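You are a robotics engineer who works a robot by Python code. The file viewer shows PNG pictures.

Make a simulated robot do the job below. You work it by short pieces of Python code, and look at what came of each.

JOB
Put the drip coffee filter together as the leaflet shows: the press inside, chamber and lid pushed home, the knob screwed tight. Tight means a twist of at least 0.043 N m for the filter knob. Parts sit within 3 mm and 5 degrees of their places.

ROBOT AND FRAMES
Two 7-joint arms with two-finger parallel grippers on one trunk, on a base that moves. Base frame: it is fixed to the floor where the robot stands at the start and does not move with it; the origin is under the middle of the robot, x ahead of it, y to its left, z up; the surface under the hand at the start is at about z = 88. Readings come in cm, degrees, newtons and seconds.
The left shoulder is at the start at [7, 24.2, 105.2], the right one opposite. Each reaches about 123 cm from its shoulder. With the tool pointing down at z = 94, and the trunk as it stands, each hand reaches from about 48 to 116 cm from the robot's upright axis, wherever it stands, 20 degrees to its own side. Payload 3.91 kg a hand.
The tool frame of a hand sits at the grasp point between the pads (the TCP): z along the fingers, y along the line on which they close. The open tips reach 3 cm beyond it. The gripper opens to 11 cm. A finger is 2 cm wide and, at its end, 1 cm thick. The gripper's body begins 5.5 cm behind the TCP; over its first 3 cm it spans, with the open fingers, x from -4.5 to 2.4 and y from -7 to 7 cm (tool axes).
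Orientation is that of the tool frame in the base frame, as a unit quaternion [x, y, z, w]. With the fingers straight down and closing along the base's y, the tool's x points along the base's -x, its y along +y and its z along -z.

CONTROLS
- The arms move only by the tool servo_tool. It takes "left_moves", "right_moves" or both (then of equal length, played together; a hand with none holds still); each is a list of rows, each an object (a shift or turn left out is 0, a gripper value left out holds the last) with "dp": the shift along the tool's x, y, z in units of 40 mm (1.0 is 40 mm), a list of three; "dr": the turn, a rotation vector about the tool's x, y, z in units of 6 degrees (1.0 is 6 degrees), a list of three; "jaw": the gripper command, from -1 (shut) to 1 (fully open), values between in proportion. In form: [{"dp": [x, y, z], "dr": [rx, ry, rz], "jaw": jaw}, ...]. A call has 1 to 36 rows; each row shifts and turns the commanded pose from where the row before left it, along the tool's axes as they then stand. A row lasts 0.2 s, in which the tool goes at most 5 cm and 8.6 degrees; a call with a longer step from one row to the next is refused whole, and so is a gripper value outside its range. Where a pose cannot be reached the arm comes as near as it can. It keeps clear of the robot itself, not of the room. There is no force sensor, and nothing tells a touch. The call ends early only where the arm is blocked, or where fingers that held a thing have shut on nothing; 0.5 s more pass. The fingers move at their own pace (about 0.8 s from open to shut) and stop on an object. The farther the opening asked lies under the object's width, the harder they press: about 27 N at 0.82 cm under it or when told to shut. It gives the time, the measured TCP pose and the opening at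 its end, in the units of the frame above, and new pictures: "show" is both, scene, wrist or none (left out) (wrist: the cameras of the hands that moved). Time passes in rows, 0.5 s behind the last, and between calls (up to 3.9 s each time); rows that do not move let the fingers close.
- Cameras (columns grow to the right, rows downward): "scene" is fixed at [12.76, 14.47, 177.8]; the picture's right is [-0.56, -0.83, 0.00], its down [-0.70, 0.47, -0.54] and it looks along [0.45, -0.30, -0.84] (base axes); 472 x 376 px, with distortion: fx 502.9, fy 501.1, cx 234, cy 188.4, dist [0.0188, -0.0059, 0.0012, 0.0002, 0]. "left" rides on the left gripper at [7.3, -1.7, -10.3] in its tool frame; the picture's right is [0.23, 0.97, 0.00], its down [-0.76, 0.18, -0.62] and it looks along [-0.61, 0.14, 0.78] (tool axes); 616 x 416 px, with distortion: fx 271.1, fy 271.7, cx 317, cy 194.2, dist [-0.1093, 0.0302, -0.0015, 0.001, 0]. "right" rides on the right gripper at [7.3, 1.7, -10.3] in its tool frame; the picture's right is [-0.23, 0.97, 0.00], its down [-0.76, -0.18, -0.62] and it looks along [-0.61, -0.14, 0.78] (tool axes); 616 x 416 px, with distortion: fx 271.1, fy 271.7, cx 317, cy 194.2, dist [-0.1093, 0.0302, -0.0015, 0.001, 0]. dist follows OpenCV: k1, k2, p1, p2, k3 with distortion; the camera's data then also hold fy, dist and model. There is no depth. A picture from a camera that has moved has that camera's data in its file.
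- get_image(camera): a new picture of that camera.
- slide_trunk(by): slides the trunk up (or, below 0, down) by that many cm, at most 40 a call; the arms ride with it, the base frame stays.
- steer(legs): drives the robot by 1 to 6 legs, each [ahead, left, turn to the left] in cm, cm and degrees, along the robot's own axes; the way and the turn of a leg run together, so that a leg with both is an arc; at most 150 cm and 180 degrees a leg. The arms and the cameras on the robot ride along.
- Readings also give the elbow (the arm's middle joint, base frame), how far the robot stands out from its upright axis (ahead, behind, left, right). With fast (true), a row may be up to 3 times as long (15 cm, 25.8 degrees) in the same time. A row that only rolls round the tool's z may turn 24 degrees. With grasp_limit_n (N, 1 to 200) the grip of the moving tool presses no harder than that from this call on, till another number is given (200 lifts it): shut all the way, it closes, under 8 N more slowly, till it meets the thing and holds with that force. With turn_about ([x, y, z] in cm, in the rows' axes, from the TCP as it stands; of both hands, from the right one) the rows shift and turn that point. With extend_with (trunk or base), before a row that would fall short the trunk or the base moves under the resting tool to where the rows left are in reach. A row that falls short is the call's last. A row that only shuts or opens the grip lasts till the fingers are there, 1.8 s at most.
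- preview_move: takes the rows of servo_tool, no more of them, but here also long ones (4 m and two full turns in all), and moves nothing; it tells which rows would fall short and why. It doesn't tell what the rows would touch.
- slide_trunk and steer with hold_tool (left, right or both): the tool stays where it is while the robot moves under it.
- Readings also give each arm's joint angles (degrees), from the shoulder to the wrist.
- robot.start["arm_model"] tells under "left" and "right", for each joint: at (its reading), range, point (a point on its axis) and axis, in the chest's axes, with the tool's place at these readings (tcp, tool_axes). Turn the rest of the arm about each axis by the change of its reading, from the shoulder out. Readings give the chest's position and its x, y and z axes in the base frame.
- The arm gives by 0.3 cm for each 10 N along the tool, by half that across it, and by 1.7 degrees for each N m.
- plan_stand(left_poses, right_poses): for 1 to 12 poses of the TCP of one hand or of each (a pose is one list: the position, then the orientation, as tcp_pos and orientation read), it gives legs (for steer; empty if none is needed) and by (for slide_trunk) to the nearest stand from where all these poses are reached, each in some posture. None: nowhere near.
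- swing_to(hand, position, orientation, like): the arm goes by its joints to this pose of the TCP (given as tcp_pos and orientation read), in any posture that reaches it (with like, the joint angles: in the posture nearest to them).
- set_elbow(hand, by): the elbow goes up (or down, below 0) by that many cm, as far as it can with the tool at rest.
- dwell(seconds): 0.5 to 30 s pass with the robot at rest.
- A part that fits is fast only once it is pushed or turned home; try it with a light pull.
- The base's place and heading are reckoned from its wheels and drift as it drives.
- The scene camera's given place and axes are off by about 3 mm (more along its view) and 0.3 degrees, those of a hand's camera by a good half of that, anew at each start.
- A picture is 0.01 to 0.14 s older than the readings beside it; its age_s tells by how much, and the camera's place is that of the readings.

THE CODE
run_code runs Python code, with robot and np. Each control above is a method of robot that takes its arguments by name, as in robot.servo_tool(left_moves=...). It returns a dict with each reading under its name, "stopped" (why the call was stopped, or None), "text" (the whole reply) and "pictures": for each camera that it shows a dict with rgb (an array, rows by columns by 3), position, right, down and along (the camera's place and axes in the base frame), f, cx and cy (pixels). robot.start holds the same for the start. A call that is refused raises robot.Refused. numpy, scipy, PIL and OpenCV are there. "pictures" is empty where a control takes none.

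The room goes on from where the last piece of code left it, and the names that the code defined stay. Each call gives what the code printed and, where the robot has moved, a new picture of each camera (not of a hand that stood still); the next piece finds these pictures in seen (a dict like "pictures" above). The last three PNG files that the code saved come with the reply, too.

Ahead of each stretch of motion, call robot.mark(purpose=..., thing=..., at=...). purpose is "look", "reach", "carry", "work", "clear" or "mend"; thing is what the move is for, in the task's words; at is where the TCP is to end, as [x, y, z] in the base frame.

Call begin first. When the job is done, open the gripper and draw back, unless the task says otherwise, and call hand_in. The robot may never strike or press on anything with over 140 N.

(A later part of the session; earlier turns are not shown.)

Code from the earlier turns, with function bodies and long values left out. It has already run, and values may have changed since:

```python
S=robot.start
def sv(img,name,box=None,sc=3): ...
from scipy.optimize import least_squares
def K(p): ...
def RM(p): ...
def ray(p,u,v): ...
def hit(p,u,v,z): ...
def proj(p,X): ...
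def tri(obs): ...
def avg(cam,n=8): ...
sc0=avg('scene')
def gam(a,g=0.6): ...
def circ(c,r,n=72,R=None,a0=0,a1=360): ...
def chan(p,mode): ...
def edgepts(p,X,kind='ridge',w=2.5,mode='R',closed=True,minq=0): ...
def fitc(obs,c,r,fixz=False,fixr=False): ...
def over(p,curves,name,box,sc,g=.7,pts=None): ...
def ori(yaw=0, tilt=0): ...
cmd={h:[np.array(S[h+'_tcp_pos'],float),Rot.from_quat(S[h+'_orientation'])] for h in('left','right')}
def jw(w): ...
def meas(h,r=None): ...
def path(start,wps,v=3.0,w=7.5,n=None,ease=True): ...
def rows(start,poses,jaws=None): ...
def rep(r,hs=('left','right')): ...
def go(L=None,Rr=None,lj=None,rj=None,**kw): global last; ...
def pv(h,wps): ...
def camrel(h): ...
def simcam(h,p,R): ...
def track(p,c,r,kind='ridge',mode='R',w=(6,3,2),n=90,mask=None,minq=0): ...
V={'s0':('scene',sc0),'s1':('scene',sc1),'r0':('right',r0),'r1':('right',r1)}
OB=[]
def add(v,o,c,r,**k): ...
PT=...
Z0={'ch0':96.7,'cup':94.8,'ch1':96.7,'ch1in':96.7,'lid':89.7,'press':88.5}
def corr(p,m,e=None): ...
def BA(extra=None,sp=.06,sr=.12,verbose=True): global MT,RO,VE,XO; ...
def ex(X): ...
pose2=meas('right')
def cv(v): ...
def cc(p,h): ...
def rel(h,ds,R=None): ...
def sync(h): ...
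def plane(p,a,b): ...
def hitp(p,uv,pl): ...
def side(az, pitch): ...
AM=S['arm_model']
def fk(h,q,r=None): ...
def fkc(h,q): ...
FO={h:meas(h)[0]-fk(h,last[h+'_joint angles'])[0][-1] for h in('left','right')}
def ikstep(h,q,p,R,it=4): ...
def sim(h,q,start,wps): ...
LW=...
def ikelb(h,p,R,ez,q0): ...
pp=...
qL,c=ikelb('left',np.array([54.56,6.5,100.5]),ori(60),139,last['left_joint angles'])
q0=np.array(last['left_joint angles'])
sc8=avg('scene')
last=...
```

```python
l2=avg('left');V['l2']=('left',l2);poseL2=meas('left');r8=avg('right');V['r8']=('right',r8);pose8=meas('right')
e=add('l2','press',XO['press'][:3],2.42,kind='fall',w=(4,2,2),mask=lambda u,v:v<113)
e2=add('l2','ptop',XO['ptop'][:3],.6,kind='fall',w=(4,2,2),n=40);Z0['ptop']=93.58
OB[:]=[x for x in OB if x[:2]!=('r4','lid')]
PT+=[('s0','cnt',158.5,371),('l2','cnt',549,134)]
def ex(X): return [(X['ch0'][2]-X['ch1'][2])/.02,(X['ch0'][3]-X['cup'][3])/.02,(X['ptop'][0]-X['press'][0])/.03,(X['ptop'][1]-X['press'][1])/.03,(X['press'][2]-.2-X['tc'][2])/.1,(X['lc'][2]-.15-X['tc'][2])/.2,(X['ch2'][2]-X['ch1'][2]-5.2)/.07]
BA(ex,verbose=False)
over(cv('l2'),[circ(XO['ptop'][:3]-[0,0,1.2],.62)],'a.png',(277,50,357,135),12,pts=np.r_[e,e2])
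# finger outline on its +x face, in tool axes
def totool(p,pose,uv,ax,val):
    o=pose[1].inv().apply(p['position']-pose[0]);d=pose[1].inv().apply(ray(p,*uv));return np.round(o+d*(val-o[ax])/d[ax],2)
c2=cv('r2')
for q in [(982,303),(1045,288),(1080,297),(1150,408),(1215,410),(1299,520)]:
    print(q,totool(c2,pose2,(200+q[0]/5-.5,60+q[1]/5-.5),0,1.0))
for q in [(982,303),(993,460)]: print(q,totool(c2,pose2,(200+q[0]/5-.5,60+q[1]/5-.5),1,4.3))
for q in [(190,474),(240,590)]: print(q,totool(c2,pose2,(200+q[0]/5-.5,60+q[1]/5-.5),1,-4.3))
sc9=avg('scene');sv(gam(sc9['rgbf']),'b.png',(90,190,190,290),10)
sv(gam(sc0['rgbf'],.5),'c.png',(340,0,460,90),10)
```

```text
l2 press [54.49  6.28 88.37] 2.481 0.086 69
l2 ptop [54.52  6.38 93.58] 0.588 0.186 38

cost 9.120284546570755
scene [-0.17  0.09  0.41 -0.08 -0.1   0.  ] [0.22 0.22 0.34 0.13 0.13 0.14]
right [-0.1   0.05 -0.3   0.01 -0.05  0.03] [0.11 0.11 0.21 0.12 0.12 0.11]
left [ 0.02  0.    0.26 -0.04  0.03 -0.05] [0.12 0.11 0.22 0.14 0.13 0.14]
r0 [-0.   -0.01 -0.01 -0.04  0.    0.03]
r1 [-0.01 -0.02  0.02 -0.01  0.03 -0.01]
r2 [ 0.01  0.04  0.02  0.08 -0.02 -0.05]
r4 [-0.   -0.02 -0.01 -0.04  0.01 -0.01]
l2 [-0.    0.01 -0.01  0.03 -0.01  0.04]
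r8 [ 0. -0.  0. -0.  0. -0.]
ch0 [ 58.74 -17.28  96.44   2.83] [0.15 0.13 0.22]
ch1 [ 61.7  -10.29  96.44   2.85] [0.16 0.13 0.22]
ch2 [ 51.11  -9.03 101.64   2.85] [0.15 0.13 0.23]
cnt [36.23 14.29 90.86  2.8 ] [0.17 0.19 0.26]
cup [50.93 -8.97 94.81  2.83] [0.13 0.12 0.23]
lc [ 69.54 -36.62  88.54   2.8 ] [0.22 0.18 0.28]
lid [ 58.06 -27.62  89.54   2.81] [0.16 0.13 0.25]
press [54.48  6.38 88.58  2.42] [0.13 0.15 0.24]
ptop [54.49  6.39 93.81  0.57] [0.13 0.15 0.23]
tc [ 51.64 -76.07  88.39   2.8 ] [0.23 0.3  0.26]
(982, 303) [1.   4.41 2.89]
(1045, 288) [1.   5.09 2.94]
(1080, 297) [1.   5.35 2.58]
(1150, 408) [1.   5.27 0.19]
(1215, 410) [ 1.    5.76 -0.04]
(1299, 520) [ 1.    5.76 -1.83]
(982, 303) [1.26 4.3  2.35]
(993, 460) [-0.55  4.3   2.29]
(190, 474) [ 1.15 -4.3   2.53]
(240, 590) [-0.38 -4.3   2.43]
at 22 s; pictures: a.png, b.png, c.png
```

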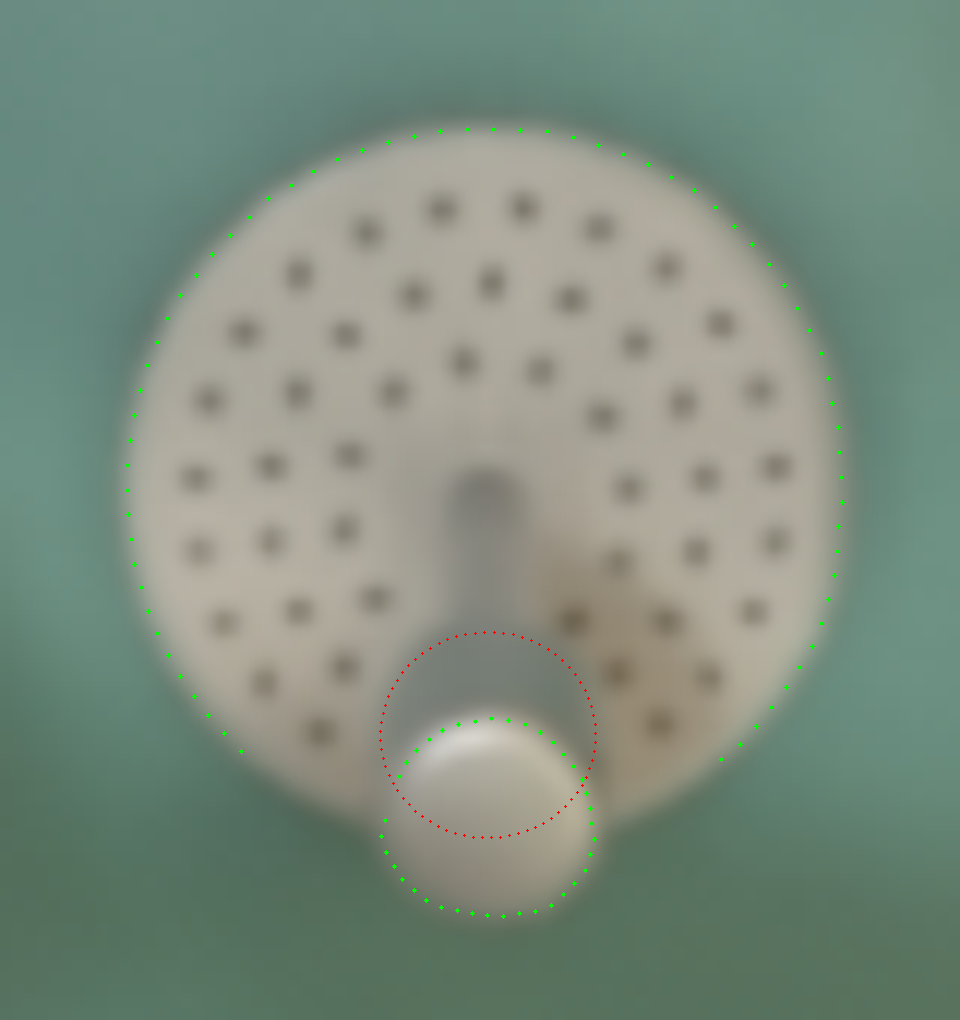

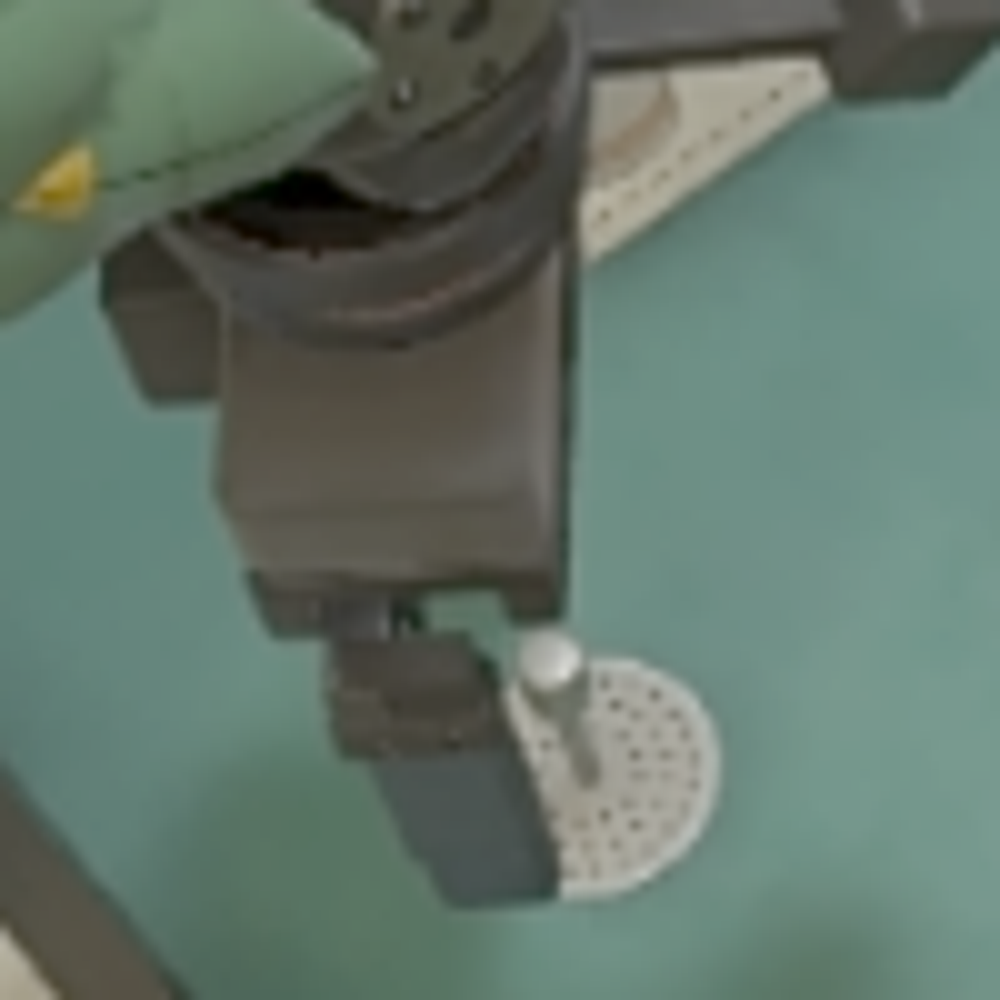

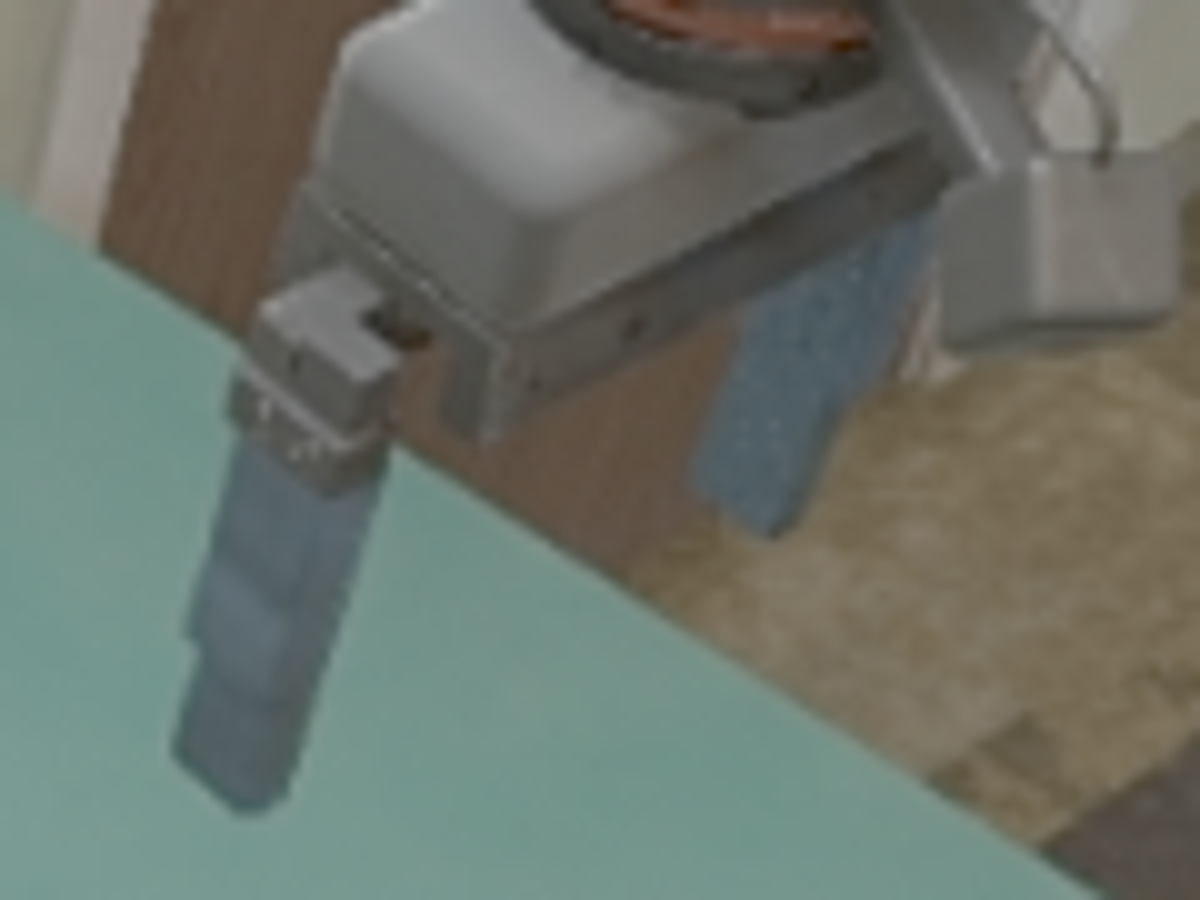

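```python
ch=XO['ch1'][:3]
over(cv('r2'),[circ(ch,2.7),circ(ch-[0,0,6.6],2.7),circ(ch-[0,0,7.8],2.45),circ(ch-[0,0,6.0],2.7)],'a.png',(260,110,370,190),10)
robot.mark(purpose='reach',thing='press',at=[54.5,6.42,95.6])
pp=path(cmd['left'],[([54.48,6.42,95.6],ori(60))],v=1.2)
r=go(L=pp,lj=[8.5,6,4,3.2,3.2,3.2][:len(pp)])
l3=avg('left',5);V['l3']=('left',l3);poseL3=meas('left')
e=add('l3','press',XO['press'][:3],2.42,kind='fall',w=(4,2,2),mask=lambda u,v:v<105)
c3=cc(l3,'left')
over(c3,[circ(XO['ptop'][:3],.62),circ(XO['press'][:3],2.42)],'b.png',(257,70,377,190),9,pts=e)
```

```text
t 23.0 stopped None chest [0.71, -0.13, 105.03]
left [54.6   6.51 95.72] err [0.12 0.09 0.12] rot err [-0.07  0.36  0.  ] w 3.14 q [136.1, 30.9, -127.1, 129.8, -63.1, 60.4, -41.2] elb [42.0, 49.37, 138.08]
l3 press [54.51  6.3  88.58] 2.487 0.008 35
at 23 s; pictures: scene, left, a.png, b.png
```

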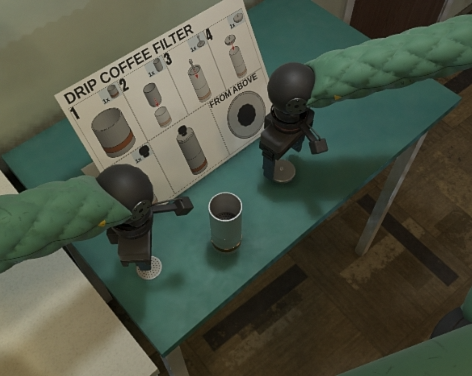

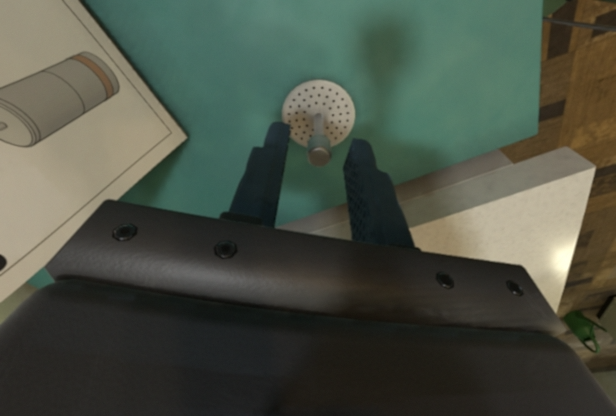

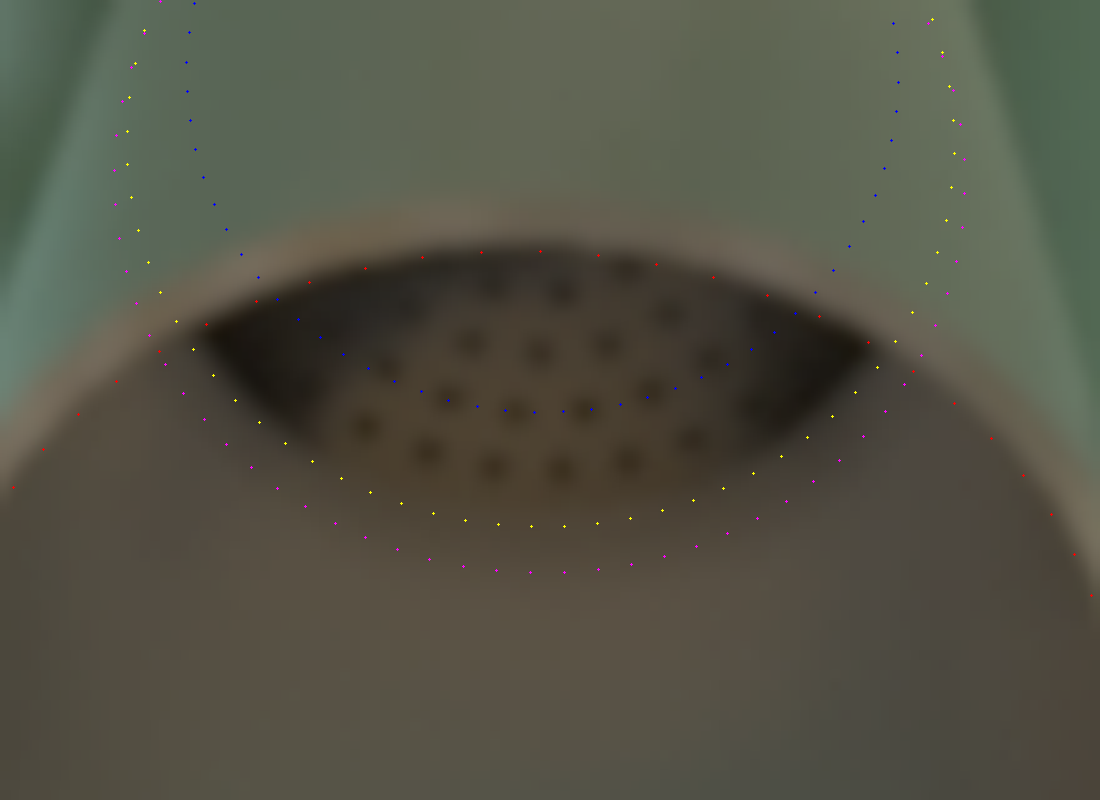

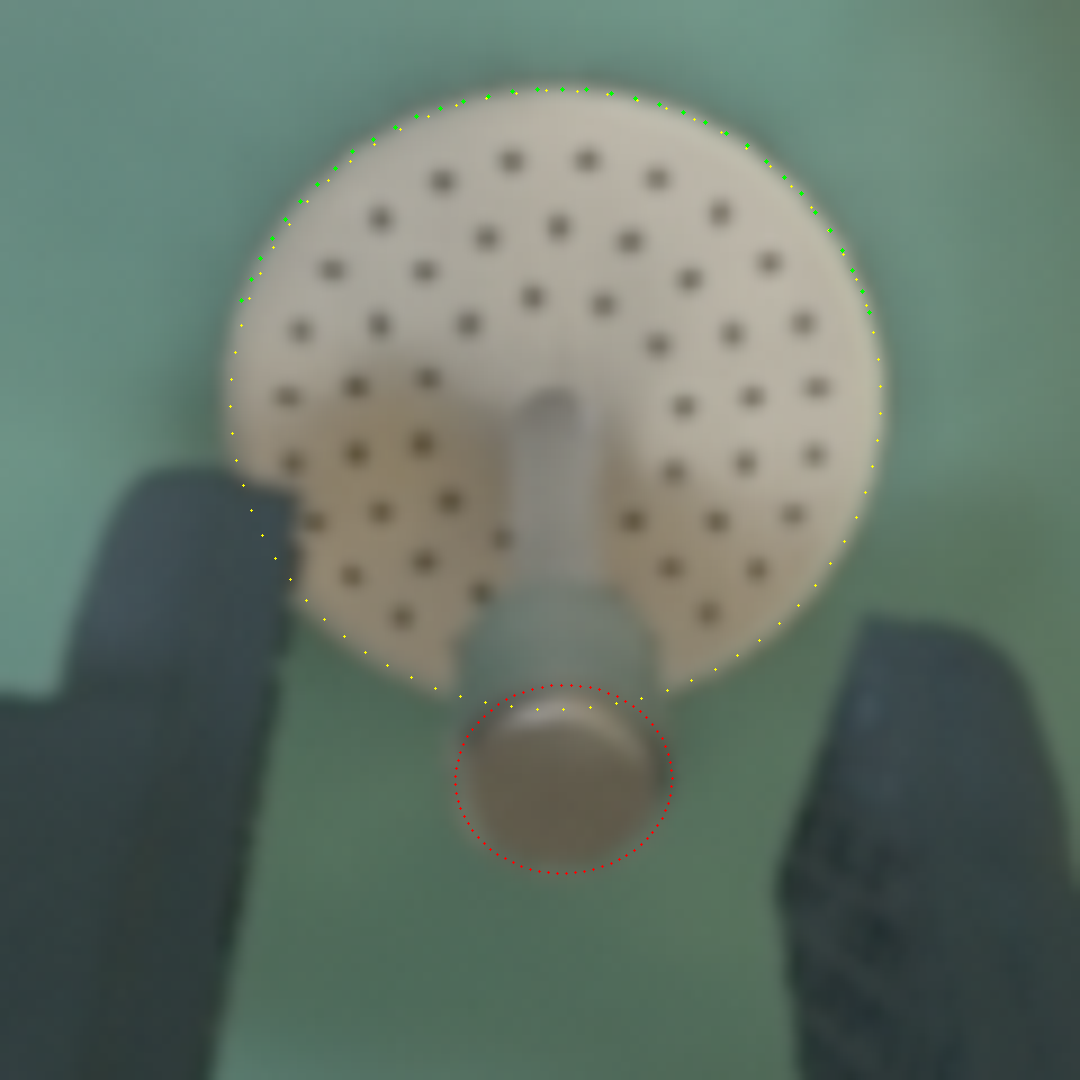

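```python
g=rel('left',[[0,-.05,-.15],[0,-.05,-.15]])
r=go(L=g,lj=[2.2,0],grasp_limit_n=15)
l4=avg('left',4);poseL4=meas('left');gz=cmd['left'][0][2]
pp=path(cmd['left'],[([54.4,6.0,101],ori(60)),([53.4,2.0,108.5],ori(62)),([52.2,-3.5,110.8],ori(64)),([51.2,-8.2,110.5],ori(65)),([51.08,-8.95,109.5],ori(65))],v=2.8)
print([np.round(p,1) for p,_ in pp])
q=pv('left',pp)
if .8<last['left_grip_width']<1.5 and 'every row' in q['text']:
    robot.mark(purpose='carry',thing='press',at=[51.08,-8.95,102.05])
    r=go(L=pp)
```

```text
t 24.5 stopped None chest [0.68, -0.14, 105.03]
left [54.52  6.34 95.39] err [ 0.04 -0.03 -0.06] rot err [0.08 0.31 0.16] w 1.19 q [136.0, 30.7, -127.2, 129.9, -63.4, 60.2, -40.9] elb [42.14, 49.35, 138.32]
[array([54.5,  6.3, 97.1]), array([54.4,  6.1, 99.8]), array([ 54.3,   5.7, 102.4]), array([ 54.1,   4.7, 105. ]), array([ 53.7,   3.1, 107.4]), array([ 53.3,   1.4, 109. ]), array([ 52.7,  -1. , 110.3]), array([ 52.2,  -3.7, 110.8]), array([ 51.6,  -6.5, 110.7]), array([ 51.2,  -8.3, 110.4]), array([ 51.1,  -8.9, 109.5])]
every row is in reach
t 27.1 stopped None chest [0.86, -0.34, 105.14]
left [ 51.1   -9.   109.45] err [ 0.02 -0.05 -0.05] rot err [ 0.19  0.12 -0.07] w 1.18 q [142.8, 17.5, -114.0, 119.2, -45.3, 66.8, -34.2] elb [39.72, 37.44, 146.34]
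at 27 s; pictures: scene, left
```

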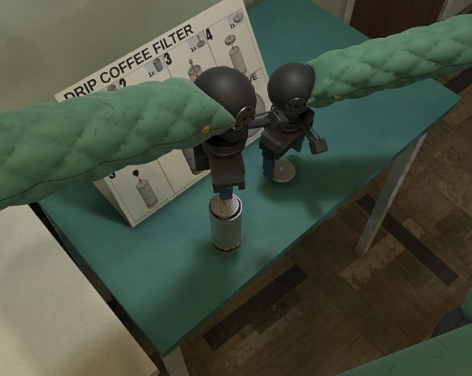

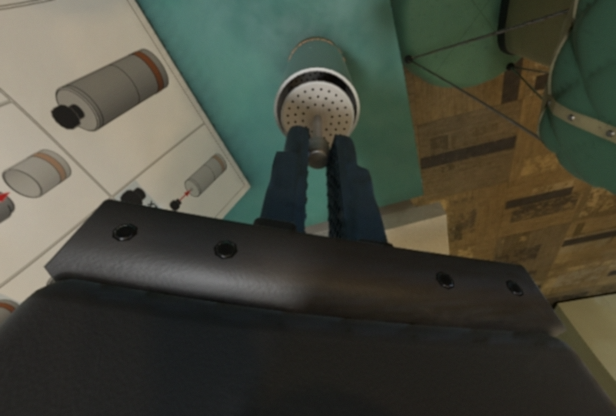

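```python
l5=avg('left',6);V['l5']=('left',l5);poseL5=meas('left')
e=add('l5','ch2',XO['ch2'][:3],2.84,w=(3,2,2),mask=lambda u,v:v<122)
BA(ex,verbose=False)
c5=cv('l5');zd=XO['press'][2]+(109.5-gz)
e2=track(c5,[51.08,-9,zd],2.45,kind='fall',w=(2.5,1.5,1.5),mask=lambda u,v:v<122)
print(fitc([(c5,e)],XO['ch2'][:3],2.84,fixz=True))
over(c5,[],'a.png',(257,30,377,170),8,pts=np.r_[e,e2])
```

```text
l5 ch2 [ 51.11  -9.12 101.64] 2.893 0.073 52

cost 9.921617608033223
scene [-0.17  0.09  0.41 -0.07 -0.09  0.02] [0.21 0.21 0.32 0.13 0.13 0.13]
right [-0.1   0.08 -0.36  0.   -0.05  0.04] [0.11 0.11 0.2  0.12 0.12 0.11]
left [ 0.03 -0.02  0.33 -0.03  0.04 -0.05] [0.11 0.11 0.21 0.13 0.13 0.14]
r0 [-0.   -0.01 -0.01 -0.04  0.    0.03]
r1 [-0.01 -0.02  0.02 -0.01  0.03 -0.01]
r2 [ 0.01  0.03  0.02  0.08 -0.02 -0.05]
r4 [-0.   -0.02 -0.   -0.04  0.   -0.01]
l2 [ 0.    0.01  0.    0.03 -0.02  0.04]
r8 [-0.  0. -0. -0. -0. -0.]
l3 [-0.01  0.   -0.02 -0.01  0.01  0.  ]
l5 [ 0.  0.  0.  0. -0. -0.]
ch0 [ 58.72 -17.29  96.52   2.83] [0.14 0.13 0.2 ]
ch1 [ 61.68 -10.3   96.52   2.84] [0.14 0.12 0.2 ]
ch2 [ 51.09  -9.04 101.72   2.84] [0.13 0.13 0.2 ]
cnt [36.27 14.27 90.84  2.8 ] [0.16 0.19 0.25]
cup [50.91 -8.98 94.88  2.83] [0.12 0.12 0.21]
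lc [ 69.51 -36.62  88.62   2.8 ] [0.21 0.18 0.26]
lid [ 58.04 -27.62  89.62   2.81] [0.15 0.13 0.23]
press [54.47  6.35 88.67  2.42] [0.13 0.14 0.22]
ptop [54.47  6.36 93.89  0.57] [0.13 0.14 0.22]
tc [ 51.62 -76.04  88.47   2.8 ] [0.22 0.29 0.24]
[ 51.05  -9.03 102.72] 2.406 0.092 48
(array([ 51.086,  -9.039, 101.72 ,   2.839]), 0.075, 54)
at 27 s; pictures: a.png
```

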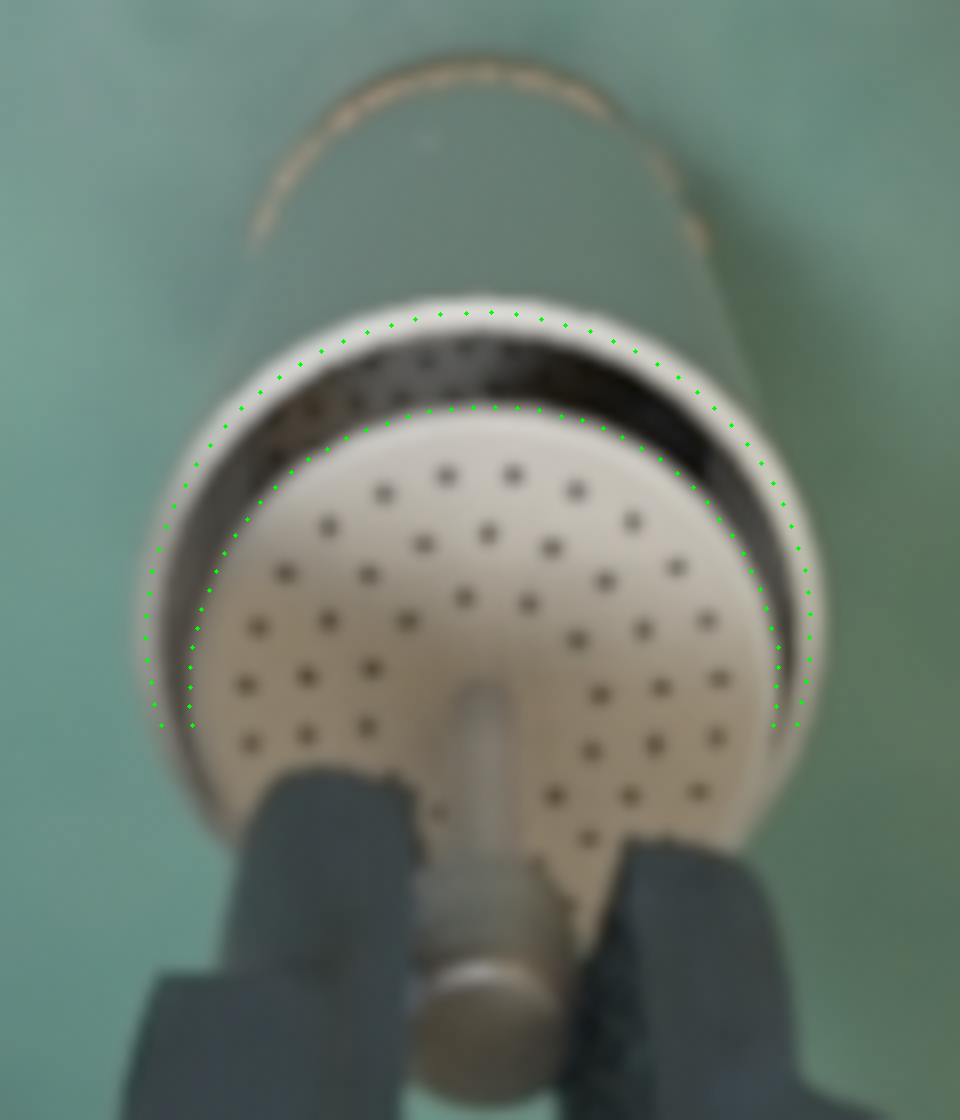

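```python
r=go(L=rel('left',[[.03,0,-.7],[.03,0,-1.6],[.03,0,-2.9],[.03,0,-4.3],[.03,0,-5.6],[.03,0,-6.6],[.03,0,-7.3],[.03,0,-7.7]]))
l6=avg('left',5);print(l5['position'],l6['position'])
c6=cc(l6,'left')
e=track(c6,XO['ch2'][:3],2.84,w=(3,2,2),mask=lambda u,v:v<150);print(fitc([(c6,e)],XO['ch2'][:3],2.84,fixr=True))
over(c6,[circ(XO['ch2'][:3],2.84),circ(XO['ch2'][:3]-[0,0,6.7],2.7)],'a.png',(237,50,397,240),6)
```

```text
t 29.0 stopped None chest [0.8, -0.28, 105.2]
left [ 51.21  -9.   102.28] err [ 0.1  -0.05  0.48] rot err [ 0.04  0.16 -0.16] w 1.2 q [139.7, 15.1, -117.9, 122.3, -50.5, 59.9, -31.2] elb [42.79, 35.17, 144.57]
[ 49.64 -16.2  119.87] [ 49.68 -16.21 112.64]
[ 51.06  -9.04 101.72] 2.821 0.103 29
(array([ 51.073,  -8.991, 101.648,   2.84 ]), 0.103, 31)
at 29 s; pictures: scene, left, a.png
```

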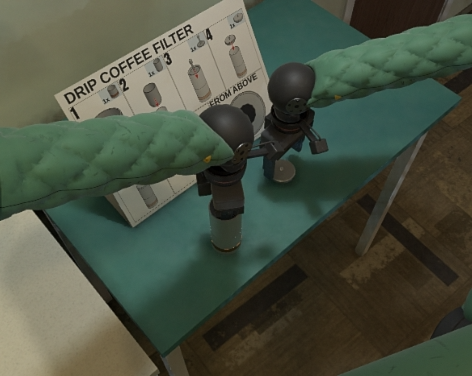

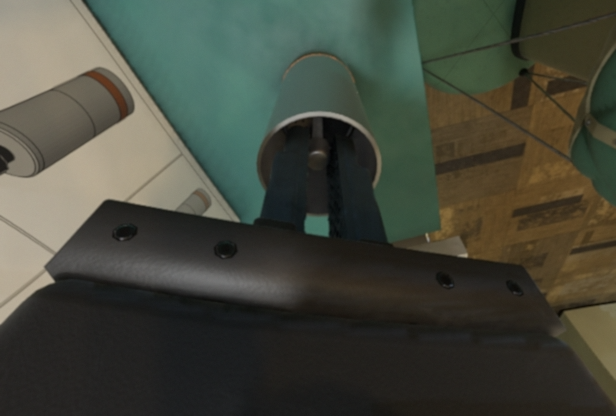

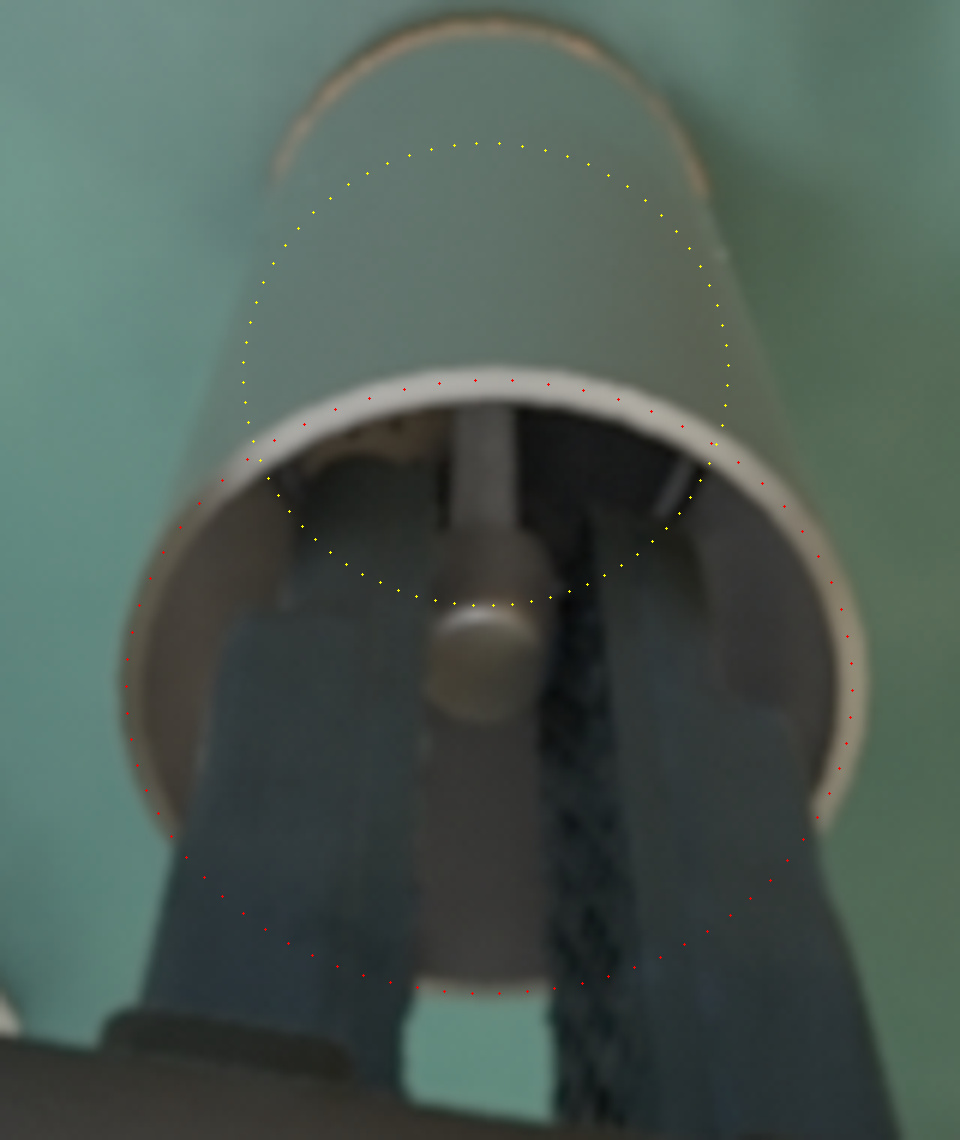

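```python
ax=np.array([51.08,-9.02])
def sidep(az,pitch,back,z):
    return (np.array([ax[0]-back*np.cos(np.radians(az)),ax[1]-back*np.sin(np.radians(az)),z]),side(az,pitch))
for az in (-90,-100):
    print('az',az)
    W=[([51.1,-9,106.5],ori(65)),sidep(az-(-10),65,4,107),sidep(az,35,7.5,102),sidep(az,15,8,97),sidep(az,15,1,96)]
    sim('left',last['left_joint angles'],cmd['left'],W)
    pv('left',W)
```

```text
az -90
[ 51.1  -9.  106.5] [ 141.   17. -116.  120.  -47.   64.  -33.] elb [ 41.2  36.4 145.6] wr [ 50.4  -8.8 125.9] 0.0
[ 50.4  -5.1 107. ] [ 147.   28. -123.  131.  -47.   38.   -4.] elb [ 35.6  46.8 145.5] wr [ 48.3   3.1 124.6] 0.0
[ 51.1  -1.5 102. ] [ 126.   47. -118.  137.  -53.   19.  -24.] elb [ 40.   61.3 127.1] wr [ 50.4  14.3 113.3] 0.01
[51.1 -1.  97. ] [  98.   55. -103.  139.  -51.   10.  -43.] elb [ 41.   66.3 109.2] wr [ 50.4  17.6 102.3] 0.01
[51.1 -8.  96. ] [ 106.   43. -113.  136.  -52.   -2.  -37.] elb [ 47.7  58.5 115.6] wr [ 50.4  10.6 101.3] 0.0
every row is in reach
az -100
[ 51.1  -9.  106.5] [ 141.   17. -116.  120.  -47.   64.  -33.] elb [ 41.2  36.4 145.6] wr [ 50.4  -8.8 125.9] 0.0
[ 51.1  -5.  107. ] [ 142.   30. -119.  129.  -46.   42.  -15.] elb [ 38.3  48.5 142.2] wr [ 50.4   3.2 124.6] 0.0
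[ 52.4  -1.6 102. ] [ 117.   48. -109.  132.  -42.   30.  -42.] elb [ 42.4  61.8 121.9] wr [ 54.4  13.9 113.3] 0.01
[52.5 -1.1 97. ] [ 91.  54. -95. 133. -33.  23. -63.] elb [ 42.2  65.4 105.8] wr [ 55.   17.2 102.3] 0.0
[51.3 -8.  96. ] [  94.   45. -100.  132.  -36.   14.  -59.] elb [ 48.   59.6 107.8] wr [ 53.7  10.3 101.3] 0.0
every row is in reach
at 29 s; pictures: scene
```

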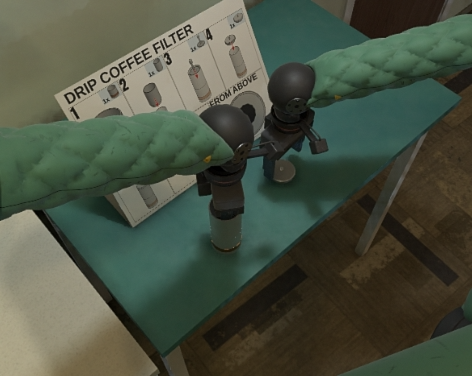

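```python
for az,az1 in ((-80,-70),(-75,-65),(-85,-65)):
    print('az',az)
    W=[([51.1,-9,106.5],ori(65)),sidep(az1,65,3,107),sidep((az+az1)/2,38,6,103),sidep(az,18,7,98),sidep(az,15,1,96)]
    sim('left',last['left_joint angles'],cmd['left'],W)
qa,_=ikstep('left',last['left_joint angles'],np.array([51.1,-8,107]),ori(65),8)
for az in (-80,-90):
  for seed in ([135,25,-135,138,-30,-30,-40],[135,25,-135,138,-140,30,60]):
    qb,c=ikelb('left',*sidep(az,15,7.5,96.5),136,seed);print(az,np.round(qb),c)
    for s in np.linspace(0,1,7):
        a,Q,pts=fkc('left',qa+(qb-qa)*s);print('  ',np.round(a,1),np.round(Q.apply([0,0,1]),2),np.round(Q.apply([0,1,0]),2),np.round(pts[3],1),np.round(pts[5],1))
```

```text
az -80
[ 51.1  -9.  106.5] [ 141.   17. -116.  120.  -47.   64.  -33.] elb [ 41.2  36.4 145.6] wr [ 50.4  -8.8 125.9] 0.0
[ 50.1  -6.2 107. ] [ 152.   24. -127.  132.  -48.   33.    8.] elb [ 32.8  43.  149.1] wr [ 46.6   1.6 124.6] 0.0
[ 49.5  -3.2 103. ] [ 154.   27. -142.  142.  -65.   -6.    8.] elb [ 31.6  46.7 148.1] wr [ 45.   11.5 115.1] 0.0
[49.9 -2.1 98. ] [ 128.   44. -133.  143.  -49.  -14.  -32.] elb [ 41.   59.4 128.5] wr [ 46.   15.9 104.3] 0.01
[50.9 -8.  96. ] [ 124.   34. -131.  140.  -47.  -23.  -33.] elb [ 47.1  52.1 128.9] wr [ 47.   10.3 101.3] 0.0
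az -75
[ 51.1  -9.  106.5] [ 141.   17. -116.  120.  -47.   64.  -33.] elb [ 41.2  36.4 145.6] wr [ 50.4  -8.8 125.9] 0.0
[ 49.8  -6.3 107. ] [ 155.   22. -128.  132.  -48.   31.   13.] elb [ 31.1  41.3 150.8] wr [ 45.7   1.2 124.6] 0.0
[ 49.   -3.4 103. ] [ 139.   39. -125.  144.   62.  -17. -119.] elb [ 37.4  55.7 137.3] wr [ 43.   11.2 115.1] 6.19
[49.3 -2.3 98. ] [ 106.   52. -108.  144.   31.  -14. -116.] elb [ 42.3  64.4 114.2] wr [ 45.5  15.4 104.4] 1.22
[50.8 -8.1 96. ] [  92.   45.  -98.  142.   21.  -24. -112.] elb [ 48.   59.7 106.2] wr [ 45.4   9.9 101.3] 0.0
az -85
[ 51.1  -9.  106.5] [ 141.   17. -116.  120.  -47.   64.  -33.] elb [ 41.2  36.4 145.6] wr [ 50.4  -8.8 125.9] 0.0
[ 49.8  -6.3 107. ] [ 155.   22. -128.  132.  -48.   31.   13.] elb [ 31.1  41.3 150.8] wr [ 45.7   1.2 124.6] 0.0
[ 49.5  -3.2 103. ] [ 154.   27. -142.  142.  -66.   -6.   10.] elb [ 31.5  46.5 148.2] wr [ 45.   11.5 115.1] 0.0
[50.5 -2.  98. ] [ 137.   36. -144.  141.  -83.  -23.    3.] elb [ 40.1  53.8 136.3] wr [ 48.2  16.2 104.3] 0.0
[51. -8. 96.] [ 132.   27. -141.  138.  -70.  -30.   -9.] elb [ 45.8  46.6 135.9] wr [ 48.7  10.5 101.3] 0.0
-80 [ 136.   34. -146.  144.  -68.  -29.  -12.] 9.526633954045177e-26
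   [ 51.1  -8.  107. ] [-0.  0. -1.] [-0.91  0.42  0.  ] [ 40.8  37.5 145.6] [ 50.4  -7.8 126.4]
   [ 52.7  -7.6 102.9] [ 0.02 -0.21 -0.98] [-0.94  0.33 -0.09] [ 41.2  40.1 144.2] [ 51.6  -3.5 121.9]
   [53.6 -7.  99.6] [ 0.05 -0.4  -0.91] [-0.96  0.23 -0.15] [ 41.5  42.8 142.8] [ 51.9   0.9 117.4]
   [53.6 -6.2 97.4] [ 0.07 -0.59 -0.81] [-0.98  0.12 -0.17] [ 41.7  45.4 141.2] [ 51.5   5.2 113.1]
   [52.9 -5.2 96.1] [ 0.1  -0.75 -0.66] [-0.99  0.01 -0.15] [ 41.7  48.  139.5] [ 50.4   9.3 109. ]
   [51.6 -3.7 95.8] [ 0.13 -0.87 -0.47] [-0.99 -0.09 -0.09] [ 41.5  50.5 137.8] [ 48.5  13.1 105.2]
   [49.8 -1.6 96.5] [ 0.17 -0.95 -0.26] [-0.98 -0.17  0.  ] [ 41.2  53.  136. ] [ 45.9  16.7 101.8]
-80 [ 109.   52. -115.  143. -164.    8.   76.] 2.3933587648437564
   [ 51.1  -8.  107. ] [-0.  0. -1.] [-0.91  0.42  0.  ] [ 40.8  37.5 145.6] [ 50.4  -7.8 126.4]
   [ 55.7  -6.7 103.8] [ 0.19 -0.17 -0.97] [-0.95  0.24 -0.22] [ 43.3  42.6 141.1] [ 51.5  -3.2 122.6]
   [ 58.5  -6.  101.5] [ 0.31 -0.37 -0.87] [-0.94  0.04 -0.35] [ 45.   47.6 136.1] [ 51.9   1.2 118.6]
   [ 59.3  -5.5 100. ] [ 0.37 -0.56 -0.74] [-0.92 -0.14 -0.36] [ 45.7  52.3 130.8] [ 51.5   5.4 114.4]
   [58.  -4.8 98.9] [ 0.36 -0.73 -0.57] [-0.93 -0.24 -0.28] [ 45.3  56.8 125.5] [ 50.4   9.4 110.3]
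   [54.7 -3.5 98. ] [ 0.28 -0.86 -0.42] [-0.96 -0.25 -0.14] [ 43.9  61.  120.4] [ 48.6  13.1 106.3]
   [49.8 -1.6 96.7] [ 0.16 -0.94 -0.29] [-0.99 -0.16  0.  ] [ 41.5  64.7 115.6] [ 46.1  16.6 102.7]
-90 [ 135.   34. -147.  138.  -97.  -29.   12.] 0.00022427567812119412
   [ 51.1  -8.  107. ] [-0.  0. -1.] [-0.91  0.42  0.  ] [ 40.8  37.5 145.6] [ 50.4  -7.8 126.4]
   [ 54.7  -7.6 103.3] [ 0.1  -0.2  -0.98] [-0.94  0.3  -0.15] [ 41.3  40.1 144.2] [ 52.2  -3.5 122.2]
   [ 57.1  -7.  100.3] [ 0.16 -0.4  -0.9 ] [-0.96  0.17 -0.24] [ 41.6  42.7 142.7] [ 53.3   0.8 117.9]
   [57.9 -6.2 98.2] [ 0.18 -0.58 -0.79] [-0.96  0.06 -0.27] [ 41.8  45.3 141.1] [ 53.7   5.1 113.7]
   [57.1 -5.1 96.8] [ 0.16 -0.75 -0.65] [-0.97 -0.01 -0.23] [ 41.9  47.8 139.4] [ 53.3   9.3 109.6]
   [54.7 -3.6 96.3] [ 0.1  -0.88 -0.47] [-0.99 -0.04 -0.13] [ 41.8  50.3 137.6] [ 52.2  13.3 105.6]
   [51.1 -1.5 96.5] [ 0.   -0.97 -0.26] [-1. -0. -0.] [ 41.5  52.8 135.8] [ 50.4  17.1 101.9]
-90 [ 135.   34. -147.  138.  -97.  -29.   12.] 0.0002242756781211763
   [ 51.1  -8.  107. ] [-0.  0. -1.] [-0.91  0.42  0.  ] [ 40.8  37.5 145.6] [ 50.4  -7.8 126.4]
   [ 54.7  -7.6 103.3] [ 0.1  -0.2  -0.98] [-0.94  0.3  -0.15] [ 41.3  40.1 144.2] [ 52.2  -3.5 122.2]
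   [ 57.1  -7.  100.3] [ 0.16 -0.4  -0.9 ] [-0.96  0.17 -0.24] [ 41.6  42.7 142.7] [ 53.3   0.8 117.9]
   [57.9 -6.2 98.2] [ 0.18 -0.58 -0.79] [-0.96  0.06 -0.27] [ 41.8  45.3 141.1] [ 53.7   5.1 113.7]
   [57.1 -5.1 96.8] [ 0.16 -0.75 -0.65] [-0.97 -0.01 -0.23] [ 41.9  47.8 139.4] [ 53.3   9.3 109.6]
   [54.7 -3.6 96.3] [ 0.1  -0.88 -0.47] [-0.99 -0.04 -0.13] [ 41.8  50.3 137.6] [ 52.2  13.3 105.6]
   [51.1 -1.5 96.5] [ 0.   -0.97 -0.26] [-1. -0. -0.] [ 41.5  52.8 135.8] [ 50.4  17.1 101.9]
at 29 s; pictures: none, as the robot has not moved
```

```python
robot.mark(purpose='clear',thing='press',at=[50.4,-1.0,97.5])
p0,Q=cmd['left']
a=[(p0+[0,0,.42],Q),(p0+[0,0,.42],Q),(p0+[0,0,1.5],Q),(p0+[0,0,3.2],Q)]
W=[([51.1,-8.8,106.8],ori(68)),sidep(-68,65,3.5,107.5),sidep(-78,38,7,103.5),sidep(-85,17,8,97.5)]
b=path(a[-1],W,v=2.6,w=7.5)
sim('left',last['left_joint angles'],cmd['left'],W)
pp=a+b;print(len(pp))
js=[0,2.1,2.1,2.1]+list(np.minimum(9,2.1+1.2*np.arange(len(b))))
q=pv('left',pp)
if 'every row' in q['text']:
    r=go(L=pp,lj=js)
```

```text
[ 51.1  -8.8 106.8] [ 142.   17. -116.  120.  -46.   64.  -31.] elb [ 40.7  36.4 146. ] wr [ 50.4  -8.6 126.2] 0.0
[ 49.8  -5.8 107.5] [ 153.   24. -127.  132.  -48.   33.   10.] elb [ 31.7  43.1 149.7] wr [ 46.1   1.9 125.1] 0.0
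[ 49.6  -2.2 103.5] [ 147.   36. -135.  141.  -64.    4.    2.] elb [ 33.9  53.5 142.1] wr [ 45.8  12.7 115.6] 0.0
[50.4 -1.1 97.5] [ 124.   47. -131.  141.  -85.   -9.   -1.] elb [ 40.6  61.7 125.4] wr [ 48.1  17.3 103.5] 0.04
20
every row is in reach
t 33.7 stopped None chest [0.74, -0.06, 105.2]
left [50.43 -0.86 97.54] err [0.05 0.19 0.04] rot err [0.14 0.18 0.01] w 9.06 q [126.9, 45.3, -133.6, 141.3, -84.2, -11.7, -1.1] elb [40.49, 61.07, 127.22]
at 34 s; pictures: scene, left
```

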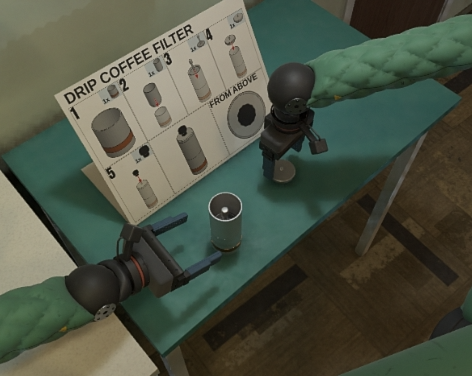

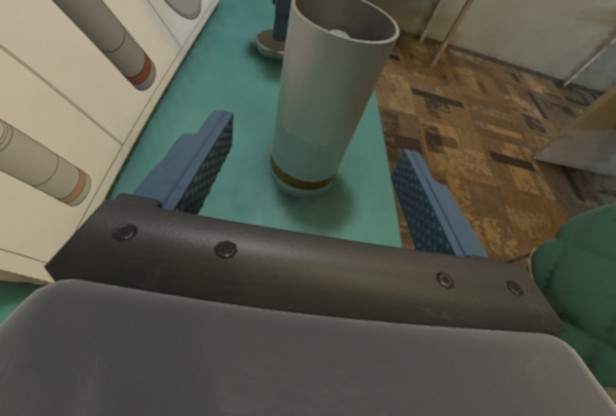

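```python
l7=avg('left');V['l7']=('left',l7);sc9=avg('scene');V['s9']=('scene',sc9);r9=avg('right');V['r9']=('right',r9);pose9=meas('right');V.pop('r8')
print(pose9[0],pose9[1].inv().apply(r9['position']-pose9[0]))
add('s9','ch2',[51,-9.35,101.9],2.85,w=(2,2))
c7=cc(l7,'left');ch=XO['ch2'][:3];ld=XO['lid'][:3]
cur=[circ(ch,2.84),circ(ch-[0,0,1.0],.6,24),circ([ch[0],ch[1],88.45],2.95),circ(ld,2.95),circ([ld[0],ld[1],88.45],2.65)]
over(c7,cur,'a.png',(240,0,410,80),8)
over(cc(sc9,'scene'),cur[:2],'b.png',(200,185,255,235),16)
over(cc(r9,'right'),[circ(ld,2.81),circ(ld-[0,0,.4],2.95)],'c.png',(260,70,380,180),9)
```

```text
[ 58.22 -27.61  94.84] [  7.38379761   1.72303061 -10.22174634]
s9 ch2 [ 51.01  -9.35 101.9 ] 2.863 0.088 90
at 34 s; pictures: a.png, b.png, c.png
```

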